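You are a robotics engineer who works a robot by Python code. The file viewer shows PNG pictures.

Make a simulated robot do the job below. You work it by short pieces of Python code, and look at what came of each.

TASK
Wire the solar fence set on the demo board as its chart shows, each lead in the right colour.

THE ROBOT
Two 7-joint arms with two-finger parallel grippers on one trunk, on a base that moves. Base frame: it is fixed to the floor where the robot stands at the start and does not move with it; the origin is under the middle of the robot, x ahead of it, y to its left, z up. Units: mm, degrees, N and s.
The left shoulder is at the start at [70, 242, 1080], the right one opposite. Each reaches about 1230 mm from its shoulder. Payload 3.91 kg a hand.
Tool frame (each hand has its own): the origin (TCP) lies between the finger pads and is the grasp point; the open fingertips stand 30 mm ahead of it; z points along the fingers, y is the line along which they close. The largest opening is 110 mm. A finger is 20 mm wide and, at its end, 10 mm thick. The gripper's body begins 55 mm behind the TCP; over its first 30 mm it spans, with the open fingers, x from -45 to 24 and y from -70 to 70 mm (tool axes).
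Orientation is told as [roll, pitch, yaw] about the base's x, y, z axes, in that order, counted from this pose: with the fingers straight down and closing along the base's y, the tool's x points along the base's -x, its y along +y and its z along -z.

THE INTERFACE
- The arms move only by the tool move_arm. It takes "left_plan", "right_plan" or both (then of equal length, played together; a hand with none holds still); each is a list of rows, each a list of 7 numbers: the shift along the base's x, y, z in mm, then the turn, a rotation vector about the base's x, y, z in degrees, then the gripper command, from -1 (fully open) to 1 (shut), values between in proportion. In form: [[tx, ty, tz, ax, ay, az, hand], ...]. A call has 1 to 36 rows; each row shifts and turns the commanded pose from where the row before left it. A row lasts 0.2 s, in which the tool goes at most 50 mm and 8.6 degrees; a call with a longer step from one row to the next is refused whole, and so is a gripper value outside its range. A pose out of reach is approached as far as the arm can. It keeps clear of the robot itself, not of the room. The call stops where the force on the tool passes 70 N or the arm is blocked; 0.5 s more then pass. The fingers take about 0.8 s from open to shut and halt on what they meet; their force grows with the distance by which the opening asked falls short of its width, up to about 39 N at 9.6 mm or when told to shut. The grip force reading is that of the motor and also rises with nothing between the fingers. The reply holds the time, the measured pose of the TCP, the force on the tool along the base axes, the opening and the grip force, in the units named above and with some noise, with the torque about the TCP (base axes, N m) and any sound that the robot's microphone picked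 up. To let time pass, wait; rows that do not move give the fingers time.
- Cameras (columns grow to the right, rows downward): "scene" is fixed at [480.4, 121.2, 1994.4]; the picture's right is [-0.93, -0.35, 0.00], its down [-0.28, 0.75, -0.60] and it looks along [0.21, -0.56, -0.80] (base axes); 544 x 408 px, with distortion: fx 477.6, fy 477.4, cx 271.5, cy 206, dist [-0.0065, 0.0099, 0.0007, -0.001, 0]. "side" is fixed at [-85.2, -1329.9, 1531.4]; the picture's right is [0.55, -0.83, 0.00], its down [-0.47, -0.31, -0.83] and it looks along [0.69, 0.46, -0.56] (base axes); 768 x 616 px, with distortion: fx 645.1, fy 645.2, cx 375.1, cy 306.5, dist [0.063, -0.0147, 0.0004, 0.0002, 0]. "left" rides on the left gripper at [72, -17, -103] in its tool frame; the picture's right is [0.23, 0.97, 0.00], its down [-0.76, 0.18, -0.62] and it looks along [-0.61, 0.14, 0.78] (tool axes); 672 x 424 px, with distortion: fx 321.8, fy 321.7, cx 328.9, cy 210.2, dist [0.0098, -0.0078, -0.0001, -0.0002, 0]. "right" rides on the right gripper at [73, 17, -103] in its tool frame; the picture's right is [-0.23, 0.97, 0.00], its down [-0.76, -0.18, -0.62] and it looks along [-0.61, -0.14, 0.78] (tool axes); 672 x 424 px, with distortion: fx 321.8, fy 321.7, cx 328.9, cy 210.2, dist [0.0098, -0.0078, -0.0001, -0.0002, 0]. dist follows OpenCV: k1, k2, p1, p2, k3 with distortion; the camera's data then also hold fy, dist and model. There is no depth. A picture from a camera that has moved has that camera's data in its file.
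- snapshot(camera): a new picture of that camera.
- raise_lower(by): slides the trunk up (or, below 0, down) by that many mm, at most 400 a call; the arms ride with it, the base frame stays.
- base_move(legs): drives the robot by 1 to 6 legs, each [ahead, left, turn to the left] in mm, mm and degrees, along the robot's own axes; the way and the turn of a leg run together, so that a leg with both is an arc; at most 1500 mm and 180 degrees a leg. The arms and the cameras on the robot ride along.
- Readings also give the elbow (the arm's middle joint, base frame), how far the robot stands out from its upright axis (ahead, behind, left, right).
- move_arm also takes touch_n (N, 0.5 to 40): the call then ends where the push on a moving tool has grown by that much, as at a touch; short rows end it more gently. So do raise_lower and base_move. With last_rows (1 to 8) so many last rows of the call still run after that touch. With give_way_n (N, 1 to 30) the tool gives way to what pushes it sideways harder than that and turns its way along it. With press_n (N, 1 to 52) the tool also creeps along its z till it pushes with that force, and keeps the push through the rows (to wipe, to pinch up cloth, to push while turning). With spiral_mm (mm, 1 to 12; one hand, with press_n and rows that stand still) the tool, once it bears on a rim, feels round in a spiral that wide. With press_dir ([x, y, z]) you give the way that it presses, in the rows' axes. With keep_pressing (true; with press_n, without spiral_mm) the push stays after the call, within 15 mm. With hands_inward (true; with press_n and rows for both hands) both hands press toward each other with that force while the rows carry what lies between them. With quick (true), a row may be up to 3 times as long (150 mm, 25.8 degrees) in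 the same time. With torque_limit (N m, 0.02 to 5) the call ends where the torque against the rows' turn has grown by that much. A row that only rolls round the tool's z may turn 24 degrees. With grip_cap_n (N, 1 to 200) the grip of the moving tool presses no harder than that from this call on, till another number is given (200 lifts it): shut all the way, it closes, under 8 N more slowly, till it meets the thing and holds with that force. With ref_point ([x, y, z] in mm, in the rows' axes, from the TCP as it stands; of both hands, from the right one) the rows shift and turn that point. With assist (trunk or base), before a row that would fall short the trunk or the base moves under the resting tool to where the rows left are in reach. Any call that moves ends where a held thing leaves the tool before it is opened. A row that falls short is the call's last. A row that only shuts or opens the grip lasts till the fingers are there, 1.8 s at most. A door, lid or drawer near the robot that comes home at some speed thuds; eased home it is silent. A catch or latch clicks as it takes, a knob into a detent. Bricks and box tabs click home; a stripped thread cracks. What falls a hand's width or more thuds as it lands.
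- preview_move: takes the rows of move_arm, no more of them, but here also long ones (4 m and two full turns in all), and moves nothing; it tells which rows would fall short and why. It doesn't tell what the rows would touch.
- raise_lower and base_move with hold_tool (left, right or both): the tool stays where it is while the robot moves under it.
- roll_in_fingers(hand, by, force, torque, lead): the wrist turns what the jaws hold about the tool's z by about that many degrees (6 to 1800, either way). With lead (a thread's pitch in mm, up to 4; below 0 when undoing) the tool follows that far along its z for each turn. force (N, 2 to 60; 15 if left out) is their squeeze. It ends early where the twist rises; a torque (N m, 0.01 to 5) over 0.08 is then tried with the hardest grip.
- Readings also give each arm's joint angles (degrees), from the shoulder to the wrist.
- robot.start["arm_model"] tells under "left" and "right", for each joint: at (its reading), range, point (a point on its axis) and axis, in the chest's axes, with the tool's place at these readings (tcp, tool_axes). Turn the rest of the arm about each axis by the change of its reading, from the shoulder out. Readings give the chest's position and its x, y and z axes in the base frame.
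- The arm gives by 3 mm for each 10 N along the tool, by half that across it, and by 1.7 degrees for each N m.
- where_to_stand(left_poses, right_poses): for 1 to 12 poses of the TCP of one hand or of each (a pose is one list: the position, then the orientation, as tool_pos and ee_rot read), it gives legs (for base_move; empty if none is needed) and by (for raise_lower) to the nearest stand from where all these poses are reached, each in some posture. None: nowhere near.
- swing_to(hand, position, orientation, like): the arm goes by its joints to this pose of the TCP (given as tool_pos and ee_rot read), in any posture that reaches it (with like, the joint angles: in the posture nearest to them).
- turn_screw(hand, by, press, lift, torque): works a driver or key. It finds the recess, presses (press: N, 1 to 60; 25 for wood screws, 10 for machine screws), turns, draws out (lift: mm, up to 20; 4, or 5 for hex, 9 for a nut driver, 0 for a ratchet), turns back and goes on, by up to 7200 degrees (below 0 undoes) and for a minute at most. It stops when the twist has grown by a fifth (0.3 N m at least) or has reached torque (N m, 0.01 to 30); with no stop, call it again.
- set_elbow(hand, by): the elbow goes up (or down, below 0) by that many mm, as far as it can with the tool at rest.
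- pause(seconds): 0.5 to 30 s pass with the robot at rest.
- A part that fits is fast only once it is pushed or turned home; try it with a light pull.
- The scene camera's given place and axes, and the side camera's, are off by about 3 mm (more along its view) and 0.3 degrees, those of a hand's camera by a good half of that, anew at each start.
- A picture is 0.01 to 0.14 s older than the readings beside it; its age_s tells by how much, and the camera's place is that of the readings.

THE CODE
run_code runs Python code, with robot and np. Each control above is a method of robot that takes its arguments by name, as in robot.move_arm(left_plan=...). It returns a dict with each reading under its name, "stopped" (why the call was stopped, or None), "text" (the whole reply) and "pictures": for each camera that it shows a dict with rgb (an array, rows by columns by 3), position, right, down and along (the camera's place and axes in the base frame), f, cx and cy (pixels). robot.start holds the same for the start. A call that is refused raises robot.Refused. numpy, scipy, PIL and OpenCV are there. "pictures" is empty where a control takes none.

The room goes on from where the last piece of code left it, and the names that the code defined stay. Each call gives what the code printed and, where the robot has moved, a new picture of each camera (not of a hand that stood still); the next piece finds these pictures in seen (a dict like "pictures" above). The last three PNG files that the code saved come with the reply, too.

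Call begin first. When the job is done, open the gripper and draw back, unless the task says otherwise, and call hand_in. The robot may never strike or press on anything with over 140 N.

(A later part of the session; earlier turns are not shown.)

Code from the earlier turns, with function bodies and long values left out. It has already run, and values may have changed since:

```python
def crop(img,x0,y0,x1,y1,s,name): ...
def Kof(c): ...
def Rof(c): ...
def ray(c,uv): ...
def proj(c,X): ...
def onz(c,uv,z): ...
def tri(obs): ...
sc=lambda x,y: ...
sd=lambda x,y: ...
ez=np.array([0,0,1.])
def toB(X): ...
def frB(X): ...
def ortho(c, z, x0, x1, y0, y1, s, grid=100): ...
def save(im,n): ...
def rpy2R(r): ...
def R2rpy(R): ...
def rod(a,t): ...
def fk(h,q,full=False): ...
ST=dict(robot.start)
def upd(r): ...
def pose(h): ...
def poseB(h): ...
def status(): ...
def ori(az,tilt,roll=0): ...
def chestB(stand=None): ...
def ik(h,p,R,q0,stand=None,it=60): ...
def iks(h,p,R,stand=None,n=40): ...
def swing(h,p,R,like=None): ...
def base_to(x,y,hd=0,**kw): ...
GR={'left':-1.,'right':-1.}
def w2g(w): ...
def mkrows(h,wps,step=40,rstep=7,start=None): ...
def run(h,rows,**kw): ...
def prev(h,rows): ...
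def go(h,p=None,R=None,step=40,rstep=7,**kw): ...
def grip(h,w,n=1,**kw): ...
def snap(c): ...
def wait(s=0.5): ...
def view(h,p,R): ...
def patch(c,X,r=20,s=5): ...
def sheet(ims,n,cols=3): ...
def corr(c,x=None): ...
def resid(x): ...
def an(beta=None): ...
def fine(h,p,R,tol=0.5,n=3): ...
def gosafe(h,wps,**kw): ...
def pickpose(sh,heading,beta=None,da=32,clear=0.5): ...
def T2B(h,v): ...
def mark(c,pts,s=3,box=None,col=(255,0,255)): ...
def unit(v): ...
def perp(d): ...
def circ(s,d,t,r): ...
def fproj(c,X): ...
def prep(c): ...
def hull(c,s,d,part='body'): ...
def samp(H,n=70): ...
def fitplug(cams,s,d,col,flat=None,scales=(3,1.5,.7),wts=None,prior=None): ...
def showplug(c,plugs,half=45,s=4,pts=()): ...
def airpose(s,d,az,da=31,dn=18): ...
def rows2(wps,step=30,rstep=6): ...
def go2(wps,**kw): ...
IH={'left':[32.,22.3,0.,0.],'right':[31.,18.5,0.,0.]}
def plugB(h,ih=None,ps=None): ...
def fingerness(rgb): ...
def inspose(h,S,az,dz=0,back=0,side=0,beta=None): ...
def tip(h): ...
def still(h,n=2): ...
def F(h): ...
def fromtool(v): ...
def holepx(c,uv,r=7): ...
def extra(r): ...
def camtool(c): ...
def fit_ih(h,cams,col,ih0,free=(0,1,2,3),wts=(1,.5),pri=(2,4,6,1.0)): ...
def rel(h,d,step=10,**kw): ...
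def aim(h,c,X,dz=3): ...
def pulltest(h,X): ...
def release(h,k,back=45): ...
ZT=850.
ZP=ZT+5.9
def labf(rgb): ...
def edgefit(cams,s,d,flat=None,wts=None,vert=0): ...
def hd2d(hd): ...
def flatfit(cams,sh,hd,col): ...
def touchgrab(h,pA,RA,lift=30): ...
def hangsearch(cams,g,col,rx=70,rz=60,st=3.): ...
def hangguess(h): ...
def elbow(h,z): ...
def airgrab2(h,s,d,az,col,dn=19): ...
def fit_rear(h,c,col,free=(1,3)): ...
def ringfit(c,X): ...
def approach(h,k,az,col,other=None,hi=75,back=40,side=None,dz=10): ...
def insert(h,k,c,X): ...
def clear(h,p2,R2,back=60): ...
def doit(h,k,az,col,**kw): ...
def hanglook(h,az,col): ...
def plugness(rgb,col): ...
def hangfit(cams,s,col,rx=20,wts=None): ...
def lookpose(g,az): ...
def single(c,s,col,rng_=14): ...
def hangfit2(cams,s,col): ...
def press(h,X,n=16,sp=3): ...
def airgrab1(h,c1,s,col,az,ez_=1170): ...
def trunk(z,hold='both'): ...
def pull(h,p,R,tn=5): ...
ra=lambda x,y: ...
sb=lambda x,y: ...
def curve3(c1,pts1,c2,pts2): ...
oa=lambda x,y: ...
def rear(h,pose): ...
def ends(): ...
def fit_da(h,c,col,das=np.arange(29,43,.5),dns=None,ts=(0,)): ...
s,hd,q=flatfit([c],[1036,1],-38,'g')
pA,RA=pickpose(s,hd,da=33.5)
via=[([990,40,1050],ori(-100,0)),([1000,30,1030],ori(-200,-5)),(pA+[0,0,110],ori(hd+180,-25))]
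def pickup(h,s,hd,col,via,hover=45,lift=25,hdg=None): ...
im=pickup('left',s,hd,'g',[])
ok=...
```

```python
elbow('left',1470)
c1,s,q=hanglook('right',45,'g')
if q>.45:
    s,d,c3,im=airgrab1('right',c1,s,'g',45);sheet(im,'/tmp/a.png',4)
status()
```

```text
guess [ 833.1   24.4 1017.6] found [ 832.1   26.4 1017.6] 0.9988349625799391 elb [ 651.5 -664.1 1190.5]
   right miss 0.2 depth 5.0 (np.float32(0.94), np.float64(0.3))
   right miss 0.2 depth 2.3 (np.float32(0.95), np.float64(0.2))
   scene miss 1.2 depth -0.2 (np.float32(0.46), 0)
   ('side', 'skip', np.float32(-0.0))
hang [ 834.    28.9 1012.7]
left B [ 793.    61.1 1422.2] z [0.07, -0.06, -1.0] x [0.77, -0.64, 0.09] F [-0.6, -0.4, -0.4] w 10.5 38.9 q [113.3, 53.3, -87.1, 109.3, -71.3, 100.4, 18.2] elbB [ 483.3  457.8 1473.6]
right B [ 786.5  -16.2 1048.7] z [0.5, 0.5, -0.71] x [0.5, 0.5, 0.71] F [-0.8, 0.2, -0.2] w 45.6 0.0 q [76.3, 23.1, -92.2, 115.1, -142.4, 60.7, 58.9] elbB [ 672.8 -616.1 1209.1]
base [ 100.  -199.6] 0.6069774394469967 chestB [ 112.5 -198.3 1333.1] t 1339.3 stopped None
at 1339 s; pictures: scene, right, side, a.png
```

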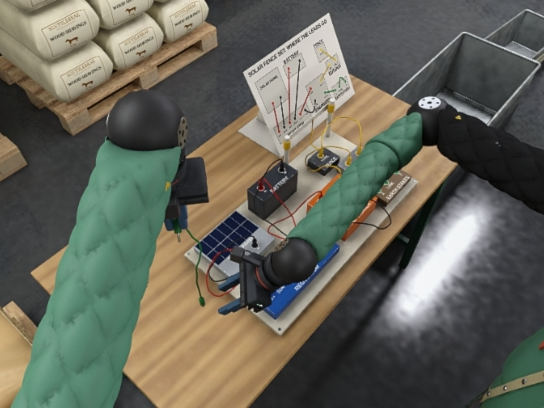

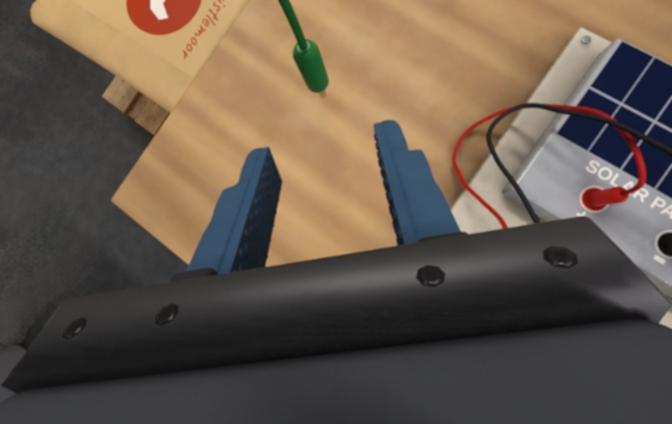

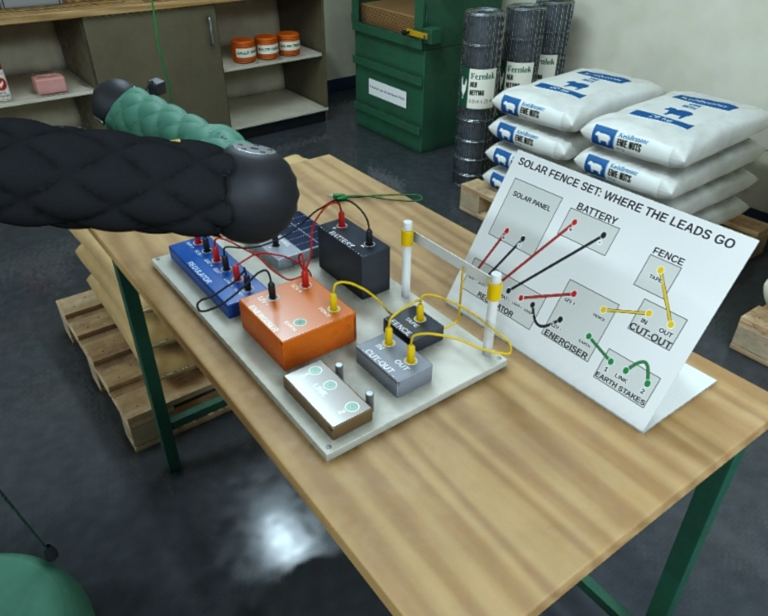

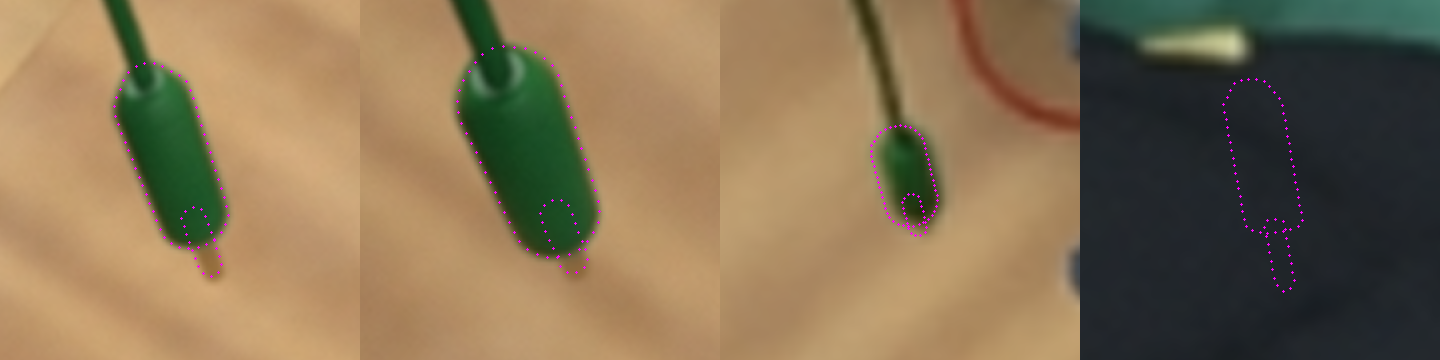

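```python
c4,c5=airgrab2('right',s+[0,0,1],d,45,'g')
sheet([showplug(k,[plugB('right',None,camtool(k))]) for k in (c4,c5)],'/tmp/a.png',2);status()
if 9.5<ST['right_grip_width']<11.2:
    go2([{'left':([770,50,1300],ori(-35,15)),'right':([830,-130,1110],ori(40,35))},{'left':([790,-90,1190],ori(-25,35)),'right':([810,-330,1190],ori(20,35))}],step=18,rstep=4)
    trunk(1250);status();base_to(70,-440);status()
```

```text
w 9.8 39.0 [-0.2 -0.1 -0.5]
[33.  20.5  0.   0. ]
left B [ 793.    61.1 1422.2] z [0.07, -0.06, -1.0] x [0.77, -0.64, 0.09] F [0.6, -0.2, -0.5] w 10.5 39.0 q [113.3, 53.3, -87.1, 109.4, -71.3, 100.4, 18.3] elbB [ 483.3  457.8 1473.6]
right B [ 819.6   15.2 1048.2] z [0.5, 0.51, -0.7] x [0.49, 0.5, 0.71] F [-0.2, 0.0, -0.5] w 9.8 39.0 q [76.9, 19.7, -92.0, 109.1, -140.7, 58.3, 56.5] elbB [ 681.3 -583.9 1210.1]
base [ 100.  -199.6] 0.6069774394469967 chestB [ 112.7 -197.9 1333.5] t 1345.0 stopped None
left B [ 785.7  -90.8 1189.6] z [0.52, -0.24, -0.82] x [0.74, -0.35, 0.57] F [-0.5, 0.3, -0.6] w 10.5 39.2 q [100.8, 49.6, -90.0, 127.7, -108.4, 71.5, 56.6] elbB [ 534.9  434.  1326.1]
right B [ 809.3 -328.9 1188. ] z [0.53, 0.19, -0.82] x [0.77, 0.28, 0.57] F [0.4, -0.3, -0.2] w 10.4 39.2 q [95.2, 51.3, -84.1, 126.3, -111.1, 76.9, 58.3] elbB [ 541.6 -835.6 1292.1]
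base [ 100.1 -199.6] 0.6069774394469967 chestB [ 110.8 -200.5 1253.7] t 1352.8 stopped None
left B [ 756.4 -332.4 1189. ] z [0.52, -0.24, -0.82] x [0.74, -0.36, 0.57] F [-0.4, -0.1, -0.2] w 10.5 39.1 q [100.8, 49.6, -90.1, 127.8, -108.8, 71.5, 56.7] elbB [ 505.8  194.2 1325.6]
right B [ 777.3 -568.4 1188.2] z [0.54, 0.19, -0.82] x [0.77, 0.27, 0.57] F [0.8, 0.2, -0.5] w 10.4 39.3 q [95.2, 51.3, -84.1, 126.4, -111.2, 76.8, 58.3] elbB [  507.4 -1075.   1292.1]
base [  65.9 -439.4] 0.4069774394469974 chestB [  80.1 -438.9 1254.6] t 1355.3 stopped None
at 1356 s; pictures: scene, right, left, side, a.png
```

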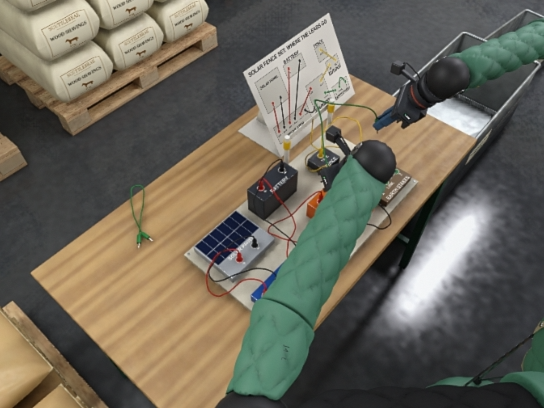

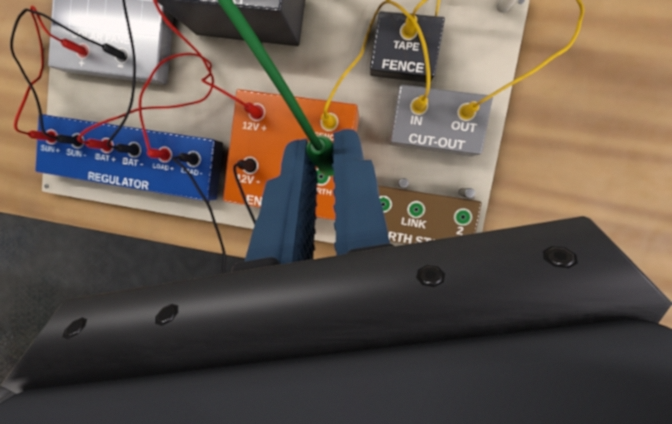

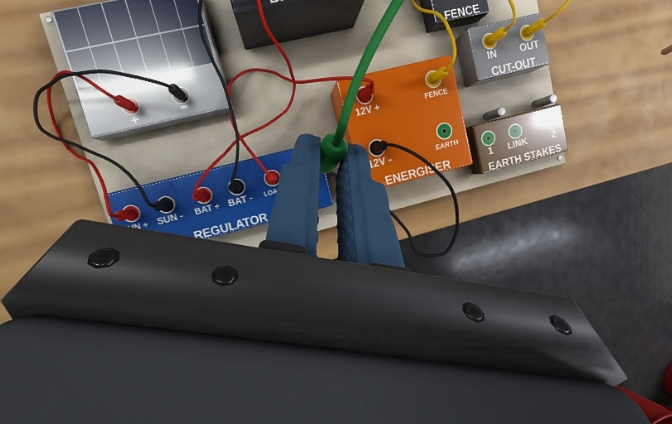

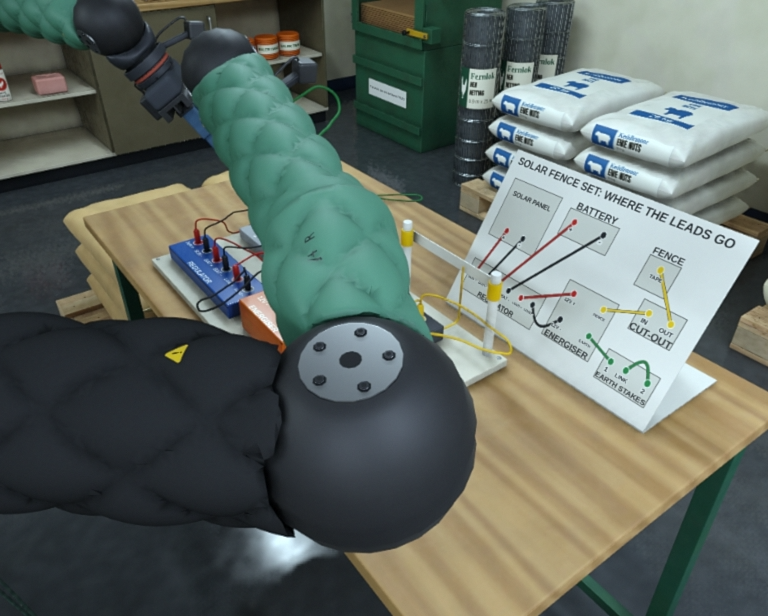

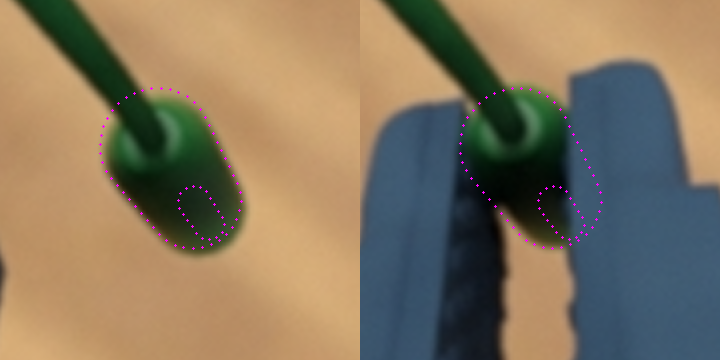

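```python
ok=go2([{'left':([770,-450,1130],ori(-25,45)),'right':([750,-690,1090],ori(10,45))}],step=15,rstep=3);status()
if ok:
    ok,im=doit('right','S2',8,'g',other=([780,-480,1085],ori(-25,45)),hi=70,back=40)
    sheet(im,'/tmp/a.png',3);status()
```

```text
left B [ 772.1 -447.7 1129. ] z [0.64, -0.3, -0.71] x [0.64, -0.3, 0.71] F [0.5, 0.3, -0.9] w 10.5 39.0 q [93.9, 37.5, -93.0, 126.1, -130.7, 69.6, 72.2] elbB [ 585.9  107.6 1288.1]
right B [ 748.7 -688.  1086.7] z [0.69, 0.13, -0.71] x [0.7, 0.13, 0.71] F [-0.4, -0.1, -0.3] w 10.4 38.7 q [84.2, 67.1, -87.8, 135.1, -134.7, 67.4, 66.6] elbB [  389.4 -1160.8  1229.8]
base [  65.9 -439.2] 0.4069774394469974 chestB [  80.3 -439.4 1257.1] t 1358.3 stopped None
ring [-0.8  0.5  0. ] 0.04 48 8.76 ih [33. 21.  0.  0.] was [33.  20.5  0.   0. ] elb [ 609.    76.1 1262.6] [  358.  -1168.   1185.9]
STOP right stopped in row 5 (right hand): it sank and bears again, or is held from two sides; the commanded pose is now the measured one
["right joints allow a turn about the tool's z of: [160.0, -270.0]", 'the right tool went since the first touch: [-1.2, 0.2, -6.6]', 'heard: snap']
tip [  0.4  -0.3 -14.3] [  1.    0.7 -14.9] F [-1.5  1.5 -0.8] w 10.4
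pull held True rise 0.1 F [-2.7  0.8 -2.3] after 0.0 []
S2 IN
left B [ 779.2 -482.7 1088.1] z [0.64, -0.3, -0.71] x [0.64, -0.3, 0.71] F [0.8, 0.1, 0.4] w 10.5 38.6 q [90.7, 33.4, -94.4, 123.4, -135.2, 69.6, 74.3] elbB [ 608.7   75.5 1261.7]
right B [ 705.7 -712.8  953.3] z [0.73, 0.1, -0.68] x [0.67, 0.08, 0.73] F [0.1, -0.3, 0.0] w 26.1 0.0 q [68.7, 70.2, -91.0, 136.7, -157.3, 62.5, 76.7] elbB [  347.4 -1172.5  1177. ]
base [  65.9 -439.2] 0.4069774394469974 chestB [  79.5 -440.2 1257.1] t 1376.6 stopped None
at 1377 s; pictures: scene, right, left, side, a.png
```

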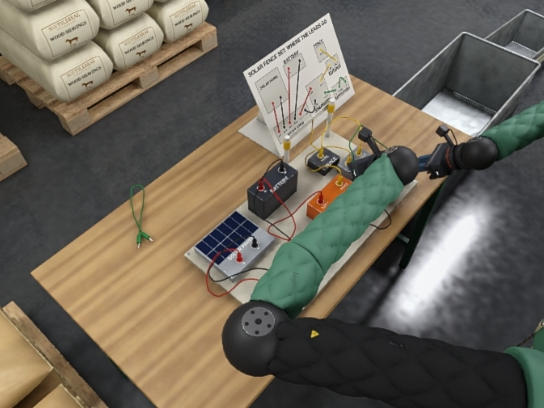

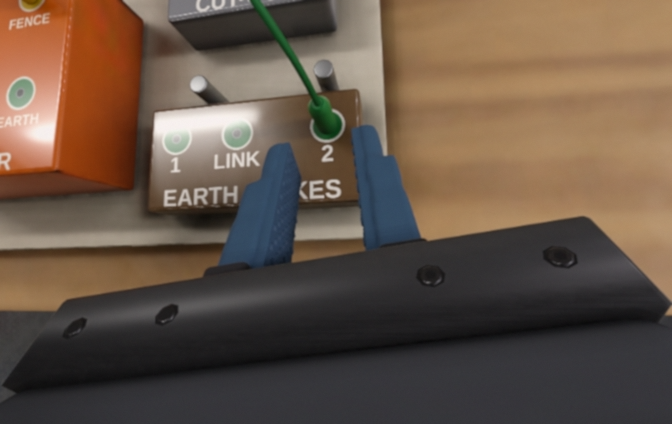

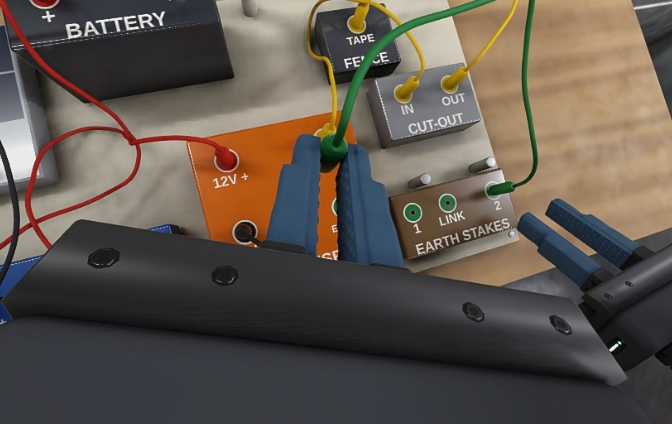

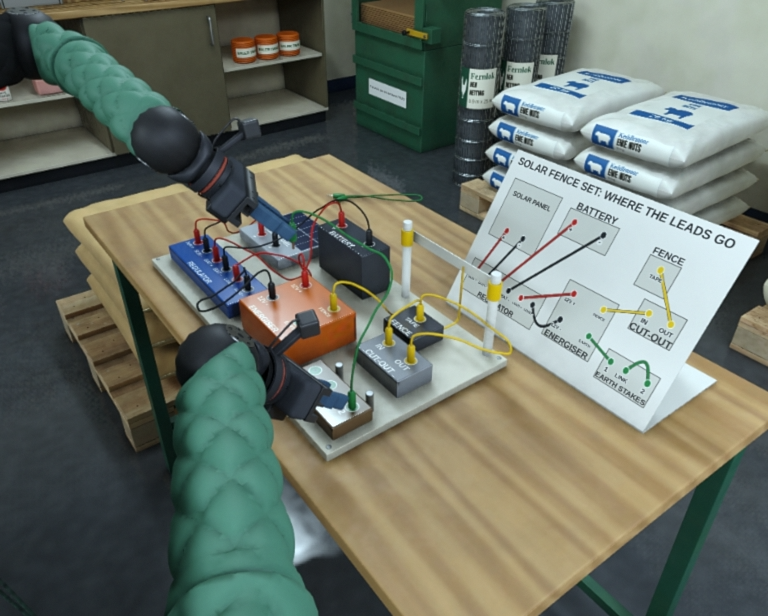

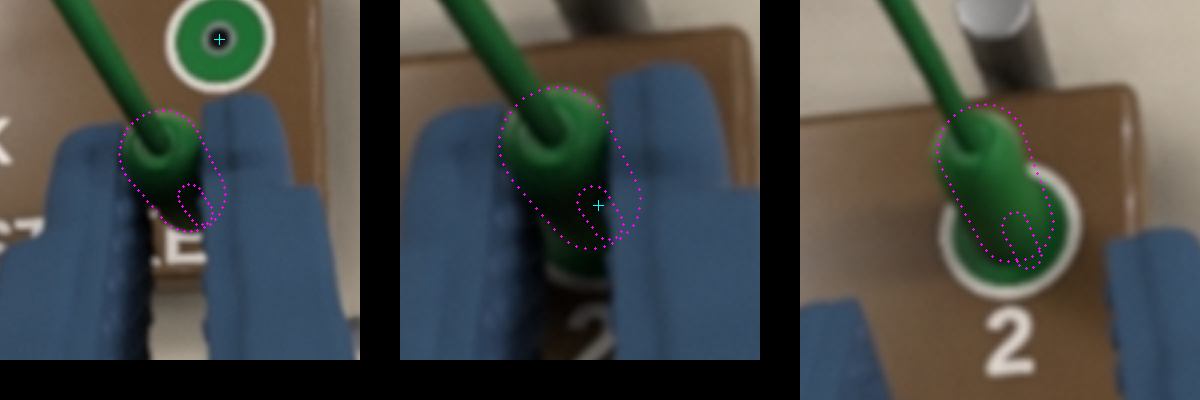

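```python
p,R=poseB('right')
gosafe('right',[(p-R[:,2]*35+[0,-20,0],None),([740,-830,1060],ori(5,42)),([850,-900,1110],ori(5,42))],step=20);status()
go2([{'left':([770,-590,1050],ori(-15,45))}],step=12,rstep=3)
o=approach('left','LINK',-12,'g',hi=70,back=40);c,X,good=o;print(good)
sheet([showplug(c,[plugB('left',None,camtool(c))],70,4,[X])],'/tmp/a.png',1);status()
```

```text
left B [ 779.2 -482.6 1088.1] z [0.64, -0.3, -0.71] x [0.64, -0.3, 0.71] F [0.3, 0.6, 0.2] w 10.5 39.0 q [90.7, 33.5, -94.3, 123.5, -135.1, 69.6, 74.2] elbB [ 606.9   76.8 1261.6]
right B [ 848.4 -898.2 1109.4] z [0.67, 0.06, -0.74] x [0.74, 0.07, 0.67] F [0.3, 0.4, 0.1] w 26.1 0.0 q [84.6, 76.7, -83.7, 116.1, -117.8, 57.7, 42.2] elbB [  302.8 -1195.3  1244.6]
base [  65.9 -439.2] 0.4069774394469974 chestB [  79.  -440.7 1256.9] t 1380.5 stopped None
ring [-1.2 -0.3  0. ] 0.04 48 9.06 ih [33.  23.   0.  -0.3] was [33.  22.5  0.  -0.6] elb [ 667.1 -124.1 1155.7] [  303.9 -1197.3  1243.2]
True
left B [ 696.4 -642.3  946.6] z [0.69, -0.15, -0.71] x [0.7, -0.15, 0.7] F [-0.5, 0.2, -0.3] w 10.5 38.9 q [79.8, 10.6, -100.8, 115.9, -149.7, 88.4, 98.5] elbB [ 667.1 -124.1 1155.7]
right B [ 849.  -898.3 1109.3] z [0.67, 0.06, -0.74] x [0.74, 0.06, 0.67] F [-0.1, 0.1, 1.0] w 26.1 0.0 q [81.7, 76.5, -80.5, 116.2, -118.3, 58.4, 42.1] elbB [  303.9 -1197.3  1243.2]
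base [  65.9 -439.2] 0.4069774394469974 chestB [  79.1 -442.9 1258.4] t 1387.0 stopped None
at 1387 s; pictures: scene, right, left, side, a.png
```

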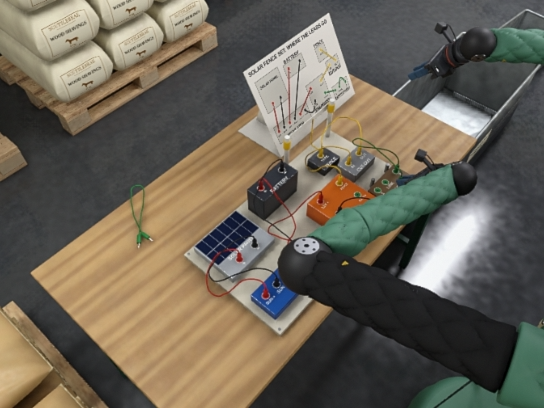

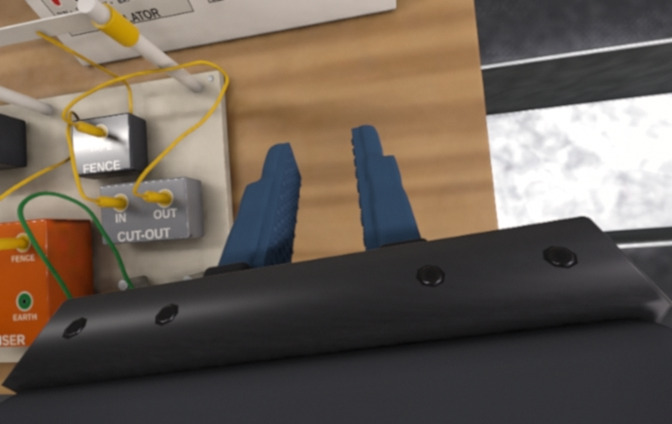

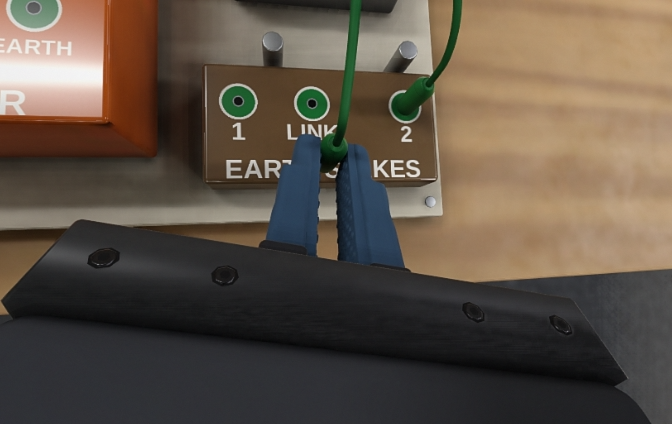

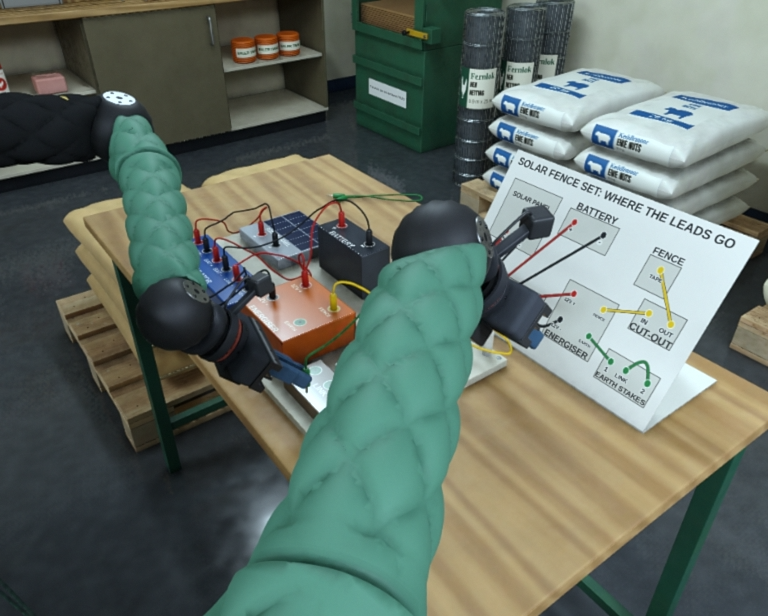

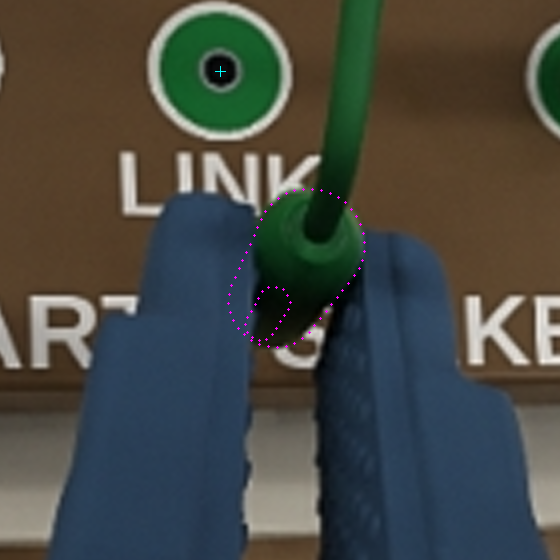

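```python
ok,im=insert('left','LINK',c,X);sheet(im,'/tmp/a.png',3);status()
```

```text
STOP left stopped in row 5 (left hand): it sank and bears again, or is held from two sides; the commanded pose is now the measured one
["left joints allow a turn about the tool's z of: [180.0, -90.0]", 'the left tool went since the first touch: [-0.5, 0.1, -15.5]', 'heard: snap']
tip [ -0.6   1.  -14. ] [  1.4  -0.7 -14.9] F [-1.3  0.7  2.5] w 10.5
pull held True rise 0.1 F [-2.  -0.3 -2.3] after 0.0 []
LINK IN
left B [ 704.4 -631.7  952.4] z [0.72, -0.17, -0.67] x [0.66, -0.14, 0.74] F [-0.6, 0.4, 0.4] w 26.2 0.1 q [79.1, 12.6, -99.6, 117.4, -153.0, 88.1, 97.0] elbB [ 662.7 -106.5 1143.1]
right B [ 849.6 -899.  1110.2] z [0.67, 0.06, -0.74] x [0.74, 0.06, 0.67] F [1.2, 0.2, -0.8] w 26.1 0.0 q [82.2, 76.5, -80.3, 116.2, -117.8, 58.9, 41.8] elbB [  302.9 -1196.1  1236.8]
base [  65.9 -439.2] 0.4069774394469974 chestB [  79.2 -443.2 1251.8] t 1400.8 stopped None
at 1401 s; pictures: scene, left, side, a.png
```

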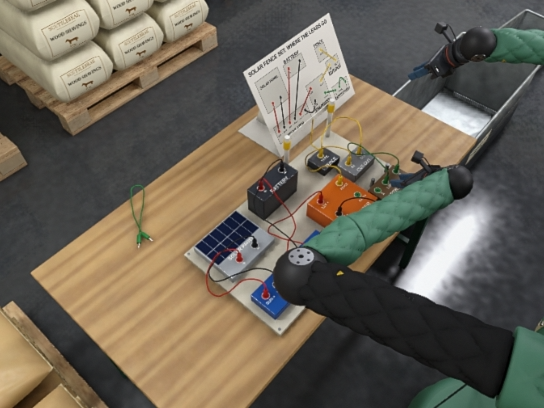

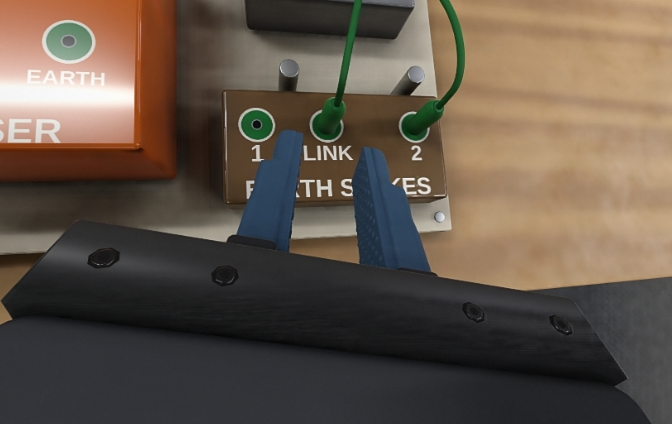

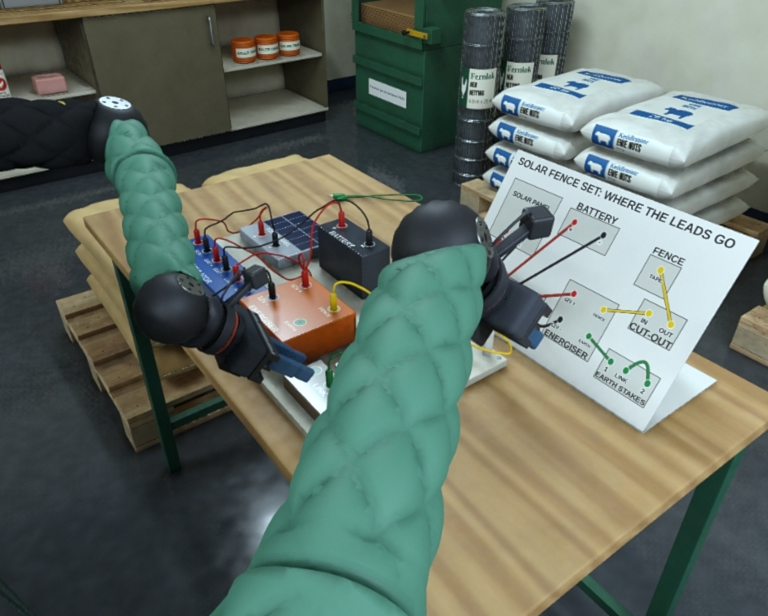

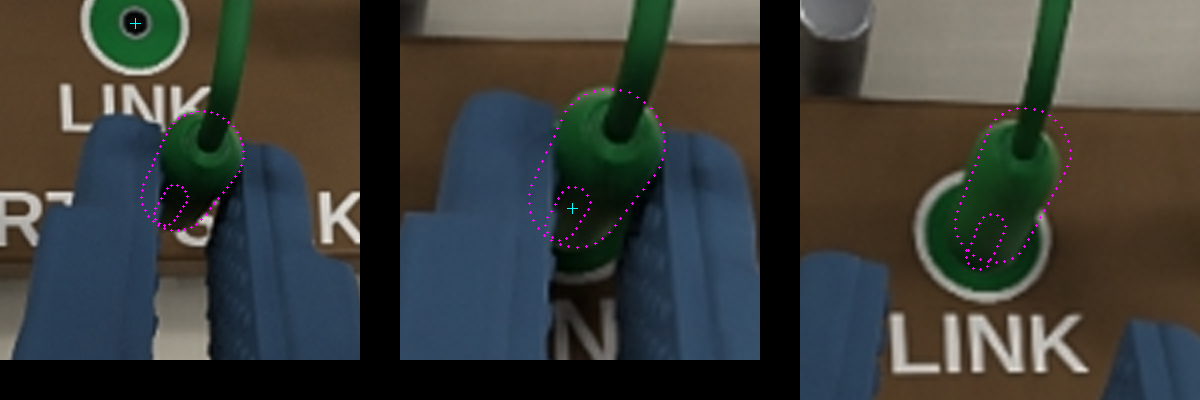

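```python
p,R=poseB('left')
gosafe('left',[(p+[-25,0,45],None),([700,-590,1110],ori(-12,40)),([740,-260,1170],ori(-10,25))],step=22,rstep=4)
gosafe('right',[([740,-640,1170],ori(20,32))],step=25,rstep=4);status()
base_to(100,-200);trunk(1330);base_to(295,-100);status()
gosafe('left',[([1110,-20,1020],ori(-20,25))],step=25);wait(.8);c=snap('left')
save(ortho(corr(c),856,1080,1300,-150,70,4,50),'/tmp/a.png');status()
```

```text
left B [ 738.3 -259.9 1170.6] z [0.42, -0.08, -0.91] x [0.89, -0.16, 0.42] F [0.0, 0.5, -0.7] w 26.2 0.1 q [89.3, 53.3, -77.6, 128.4, -106.1, 88.4, 63.6] elbB [ 487.4  219.7 1262.9]
right B [ 740.5 -638.6 1168.5] z [0.5, 0.18, -0.85] x [0.8, 0.29, 0.53] F [-0.4, 0.0, -0.5] w 26.1 0.2 q [87.5, 60.0, -76.9, 130.9, -109.0, 78.9, 51.7] elbB [  445.  -1128.4  1251.1]
base [  65.9 -439.2] 0.4069774394469974 chestB [  78.8 -437.7 1256.1] t 1409.0 stopped None
left B [ 963.4   73.9 1170.4] z [0.42, -0.07, -0.91] x [0.89, -0.16, 0.42] F [-0.2, 0.1, -0.4] w 26.2 0.1 q [84.2, 54.1, -81.0, 129.7, -113.2, 84.5, 65.0] elbB [ 706.3  559.6 1302.2]
right B [ 963.7 -303.5 1167.6] z [0.5, 0.18, -0.85] x [0.8, 0.29, 0.53] F [0.4, 0.7, 0.8] w 26.1 0.0 q [82.0, 60.8, -80.1, 131.9, -116.7, 74.8, 53.3] elbB [ 661.2 -796.3 1294.2]
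base [ 292.6 -102.9] 0.10697743944699667 chestB [ 305.7 -101.8 1328.6] t 1415.5 stopped None
left B [1110.5  -21.1 1020.2] z [0.4, -0.15, -0.91] x [0.85, -0.31, 0.42] F [-0.1, 0.1, -0.2] w 26.2 0.0 q [76.4, 38.7, -86.7, 105.8, -121.2, 70.9, 50.8] elbB [ 793.1  450.9 1226.6]
right B [ 963.8 -304.2 1167.9] z [0.5, 0.18, -0.85] x [0.8, 0.29, 0.53] F [-0.3, -0.5, -0.2] w 26.1 0.0 q [82.1, 60.7, -80.1, 131.8, -116.5, 74.8, 53.2] elbB [ 661.1 -796.2 1294. ]
base [ 292.3 -103.2] 0.10697743944699667 chestB [ 304.3 -101.7 1328.4] t 1418.8 stopped None
at 1419 s; pictures: scene, right, left, side, a.png
```

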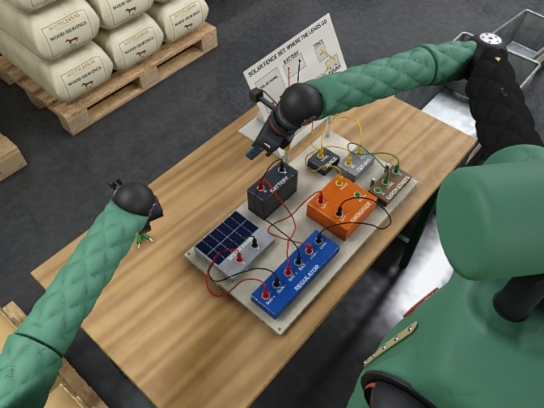

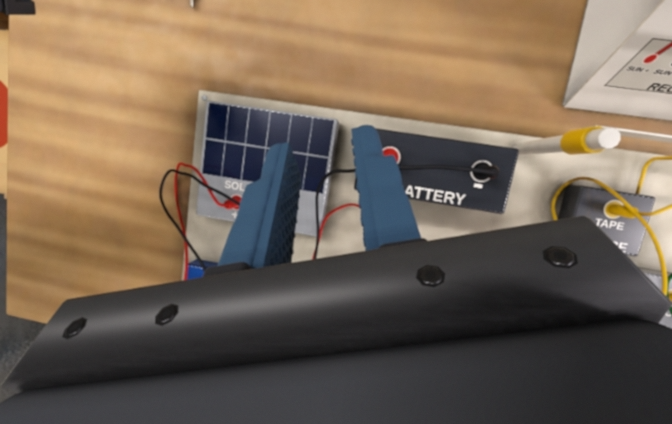

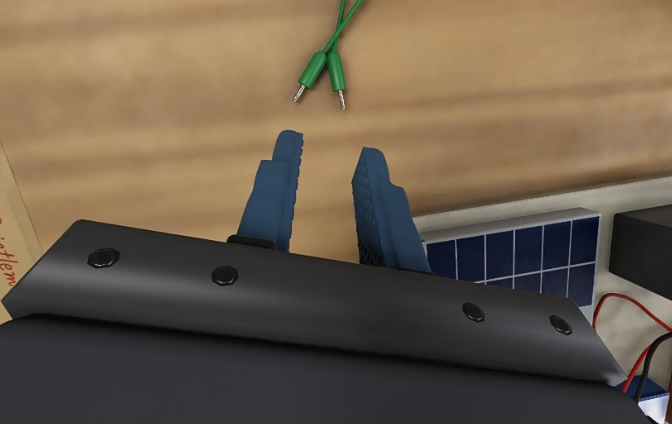

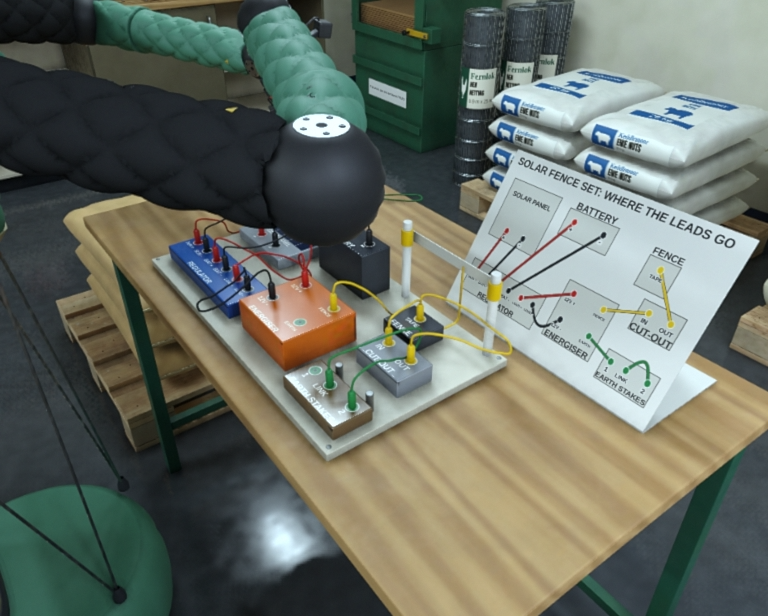

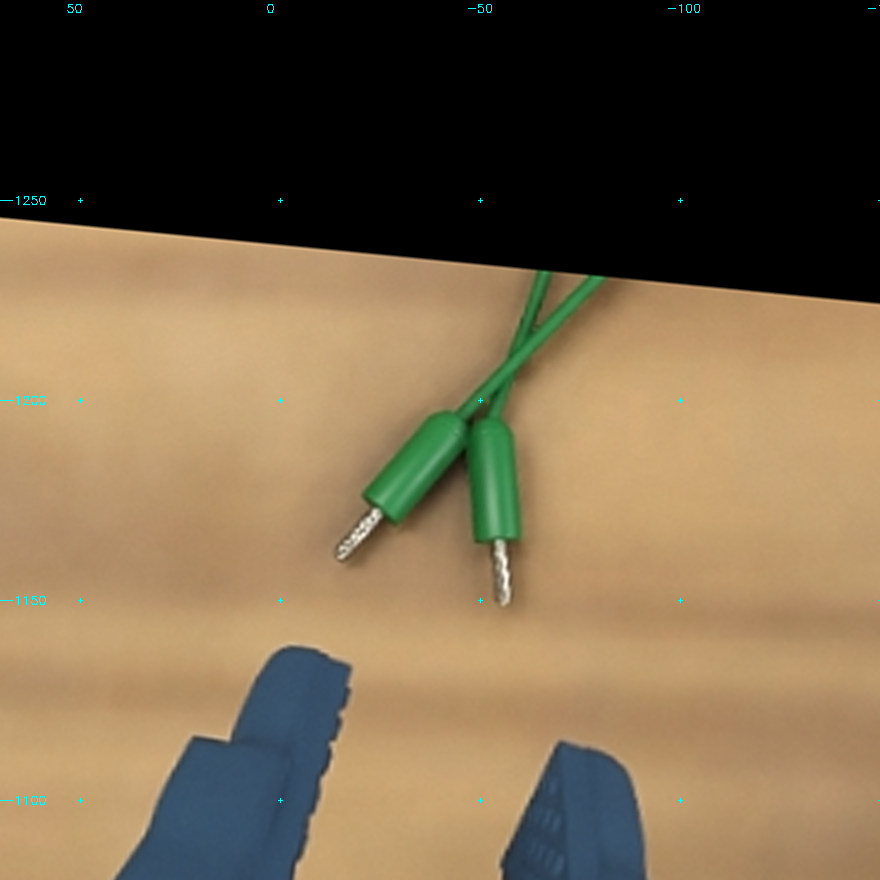

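```python
s,hd,q=flatfit([c],[1173,-25],140,'g');print(s,hd,q)
sB,hB,qB=flatfit([c],[1165,-54.5],-177,'g');print(sB,hB,qB)
Rv=ori(hd+180,0);pv=np.array([*(s+2*hd2d(hd))[:2],ZT+31.])
grip('left',19);gosafe('left',[(pv+[0,0,25],Rv)],step=20,rstep=4);wait(.8);c=snap('left')
s2,hd2,q=flatfit([c],s,hd,'g');print(s2,hd2,q,'tool',camtool(c)[0],pv);status()
v=np.cross(ez,hd2d(hd));pts=[np.array([*(camtool(c)[0]+a*hd2d(hd)+b*v)[:2],ZP]) for a in(-10,10) for b in(-19.5,-9.5,9.5,19.5)]
sheet([showplug(c,[(s2,hd2d(hd2))],80,5,pts)],'/tmp/a.png',1)
```

```text
[1172.6  -24.7  855.9] 140.06504014606088 0.5222293138504028
[1165.1  -54.4  855.9] -175.92026898060104 0.5291922688484192
[1172.4  -24.3  855.9] 140.4733959120795 0.5144046545028687 tool [1172.2  -25.2  905.4] [1171.   -23.4  881. ]
left B [1171.2  -25.3  905.2] z [0.0, 0.0, -1.0] x [0.77, -0.64, 0.0] F [-0.2, 0.2, 0.1] w 19.3 0.0 q [75.6, 26.7, -92.1, 79.9, -101.8, 78.8, 14.7] elbB [ 843.5  352.1 1206. ]
right B [ 964.  -305.6 1168.3] z [0.5, 0.18, -0.85] x [0.8, 0.29, 0.53] F [0.0, 0.5, -0.3] w 26.1 0.1 q [82.1, 60.6, -80.1, 131.9, -116.6, 74.9, 53.4] elbB [ 660.5 -797.1 1299. ]
base [ 292.3 -103.2] 0.10697743944699667 chestB [ 305.2 -104.9 1328.2] t 1422.3 stopped None
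at 1422 s; pictures: scene, left, side, a.png
```

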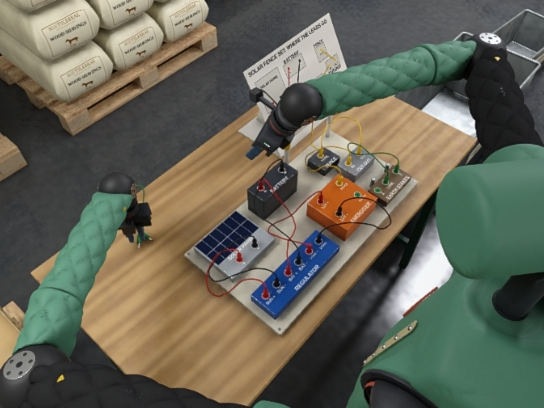

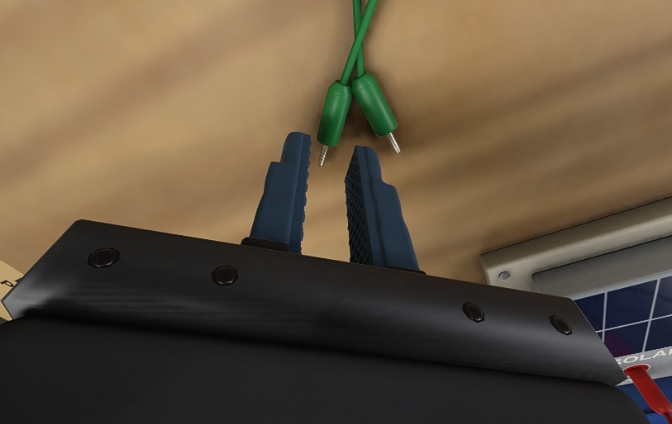

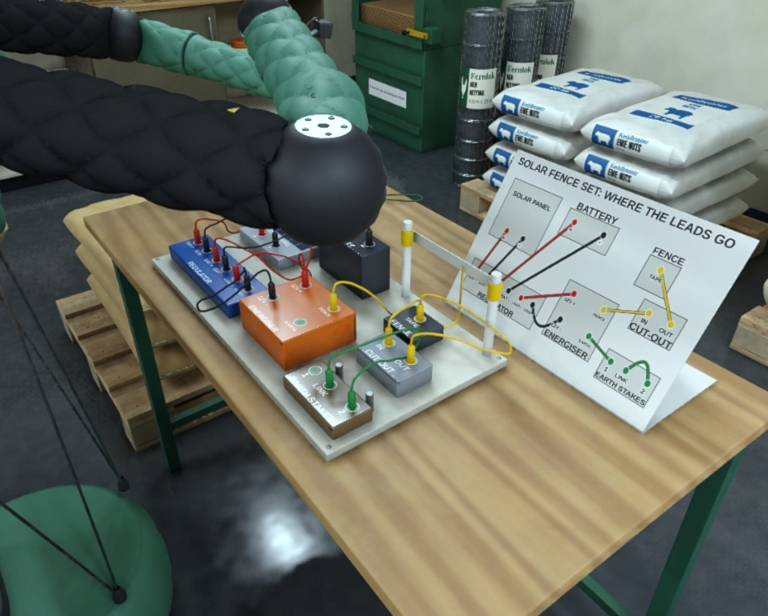

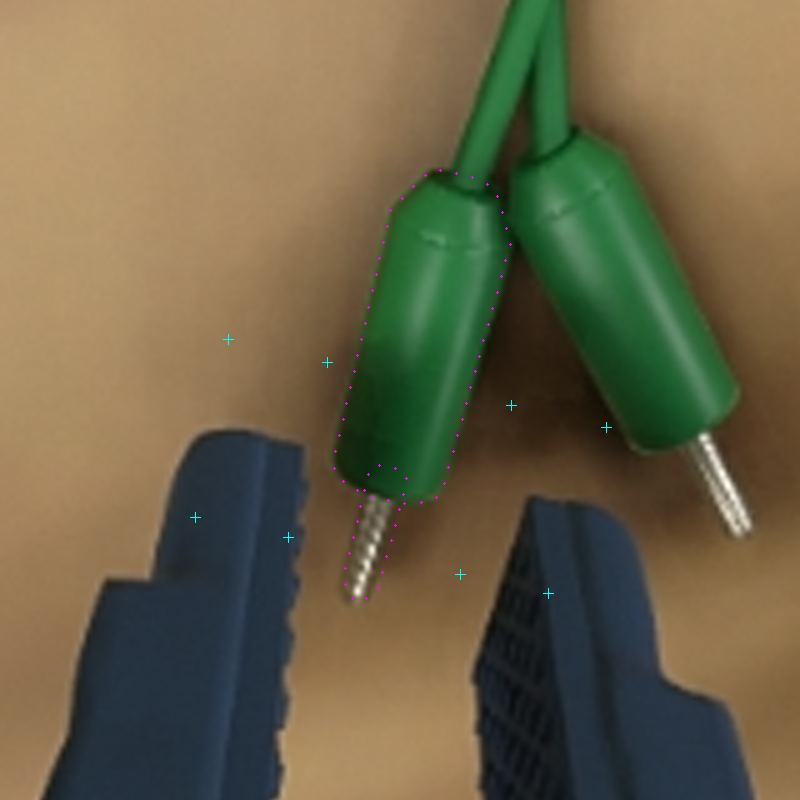

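```python
rel('left',[-1.2,1.9,-13],6);wait()
r=upd(robot.move_arm(left_plan=[[0,0,-1.3,0,0,0,GR['left']]]*10,touch_n=2.5));print('touch',r['stopped'],poseB('left')[0],F('left'))
grip('left',14);grip('left',6);wait();print(ST['left_grip_width'],ST['left_grasp_force'])
if 9<ST['left_grip_width']<12.5: rel('left',[0,0,14],7);wait()
status()
```

```text
touch None [1169.   -23.4  880.3] [-0.7 -0.1  0. ]
10.8 17.0
left B [1167.8  -23.1  894.6] z [-0.0, 0.0, -1.0] x [0.77, -0.64, -0.0] F [-0.4, 0.3, 0.0] w 10.8 16.9 q [74.9, 26.8, -92.3, 79.7, -102.3, 78.3, 14.5] elbB [ 842.3  356.4 1199.9]
right B [ 964.  -305.5 1168.3] z [0.5, 0.18, -0.85] x [0.8, 0.29, 0.53] F [0.7, 0.4, -0.3] w 26.1 0.0 q [82.1, 60.6, -80.1, 131.9, -116.6, 74.9, 53.4] elbB [ 660.5 -797.1 1299. ]
base [ 292.3 -103.2] 0.10697743944699667 chestB [ 305.1 -104.8 1328.2] t 1428.9 stopped None
at 1429 s; pictures: scene, left, side
```

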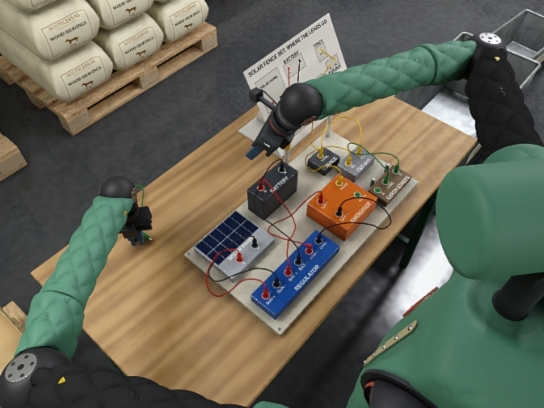

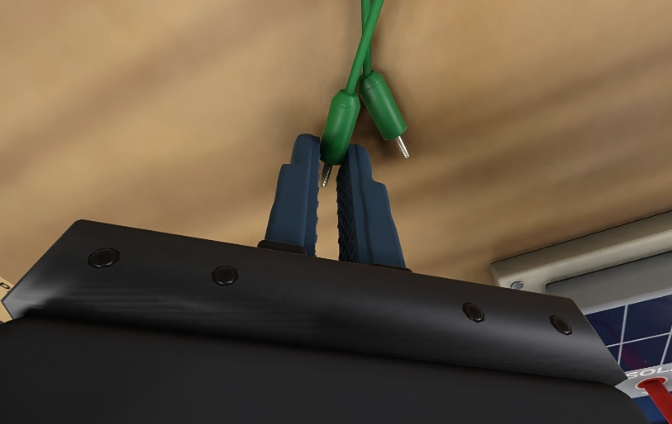

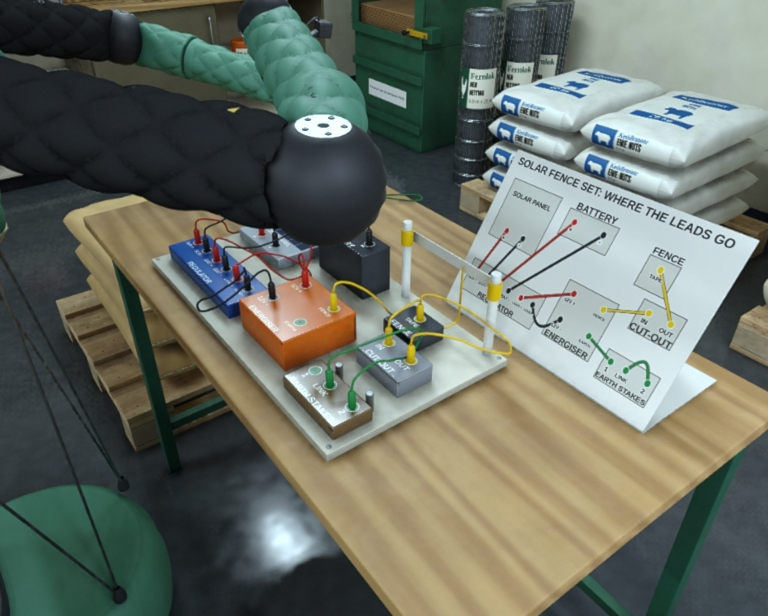

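```python
ok=gosafe('left',[([1160,-30,908],ori(-35,0)),([1135,-100,905],ori(-10,0)),([1086,-112,892],ori(5,0))],step=10,rstep=3);wait()
rel('left',[0,0,-5],5);wait()
r=upd(robot.move_arm(left_plan=[[0,0,-1.2,0,0,0,GR['left']]]*6,touch_n=2.0));print('touch',r['stopped'],poseB('left')[0],F('left'))
grip('left',24);wait();rel('left',[0,0,40],12)
gosafe('left',[([1060,-90,1010],ori(0,25))],step=20);wait(.8);c=snap('left')
save(ortho(corr(c),856,1030,1250,-220,20,4,50),'/tmp/a.png');status()
```

```text
touch stopped in row 6 (left hand): the force on the tool changed by as much as was asked; the commanded pose now lies on the row's line, as far along as the tool got [1085.7 -112.1  881.4] [-0.7 -0.6  0.1]
left B [1058.6  -91.2 1011.8] z [0.42, 0.0, -0.91] x [0.91, 0.01, 0.42] F [-0.1, -0.6, 0.5] w 24.0 0.0 q [79.4, 31.1, -92.2, 109.2, -126.2, 81.4, 81.8] elbB [ 832.8  391.  1239.6]
right B [ 964.1 -305.6 1168.2] z [0.5, 0.18, -0.85] x [0.8, 0.29, 0.53] F [-0.5, 0.1, -0.5] w 26.1 0.0 q [82.3, 60.6, -80.0, 131.7, -116.3, 75.0, 53.3] elbB [ 660.3 -794.6 1296.4]
base [ 292.3 -103.2] 0.10697743944699667 chestB [ 305.3 -103.8 1324.7] t 1441.4 stopped None
at 1441 s; pictures: scene, left, side, a.png
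```

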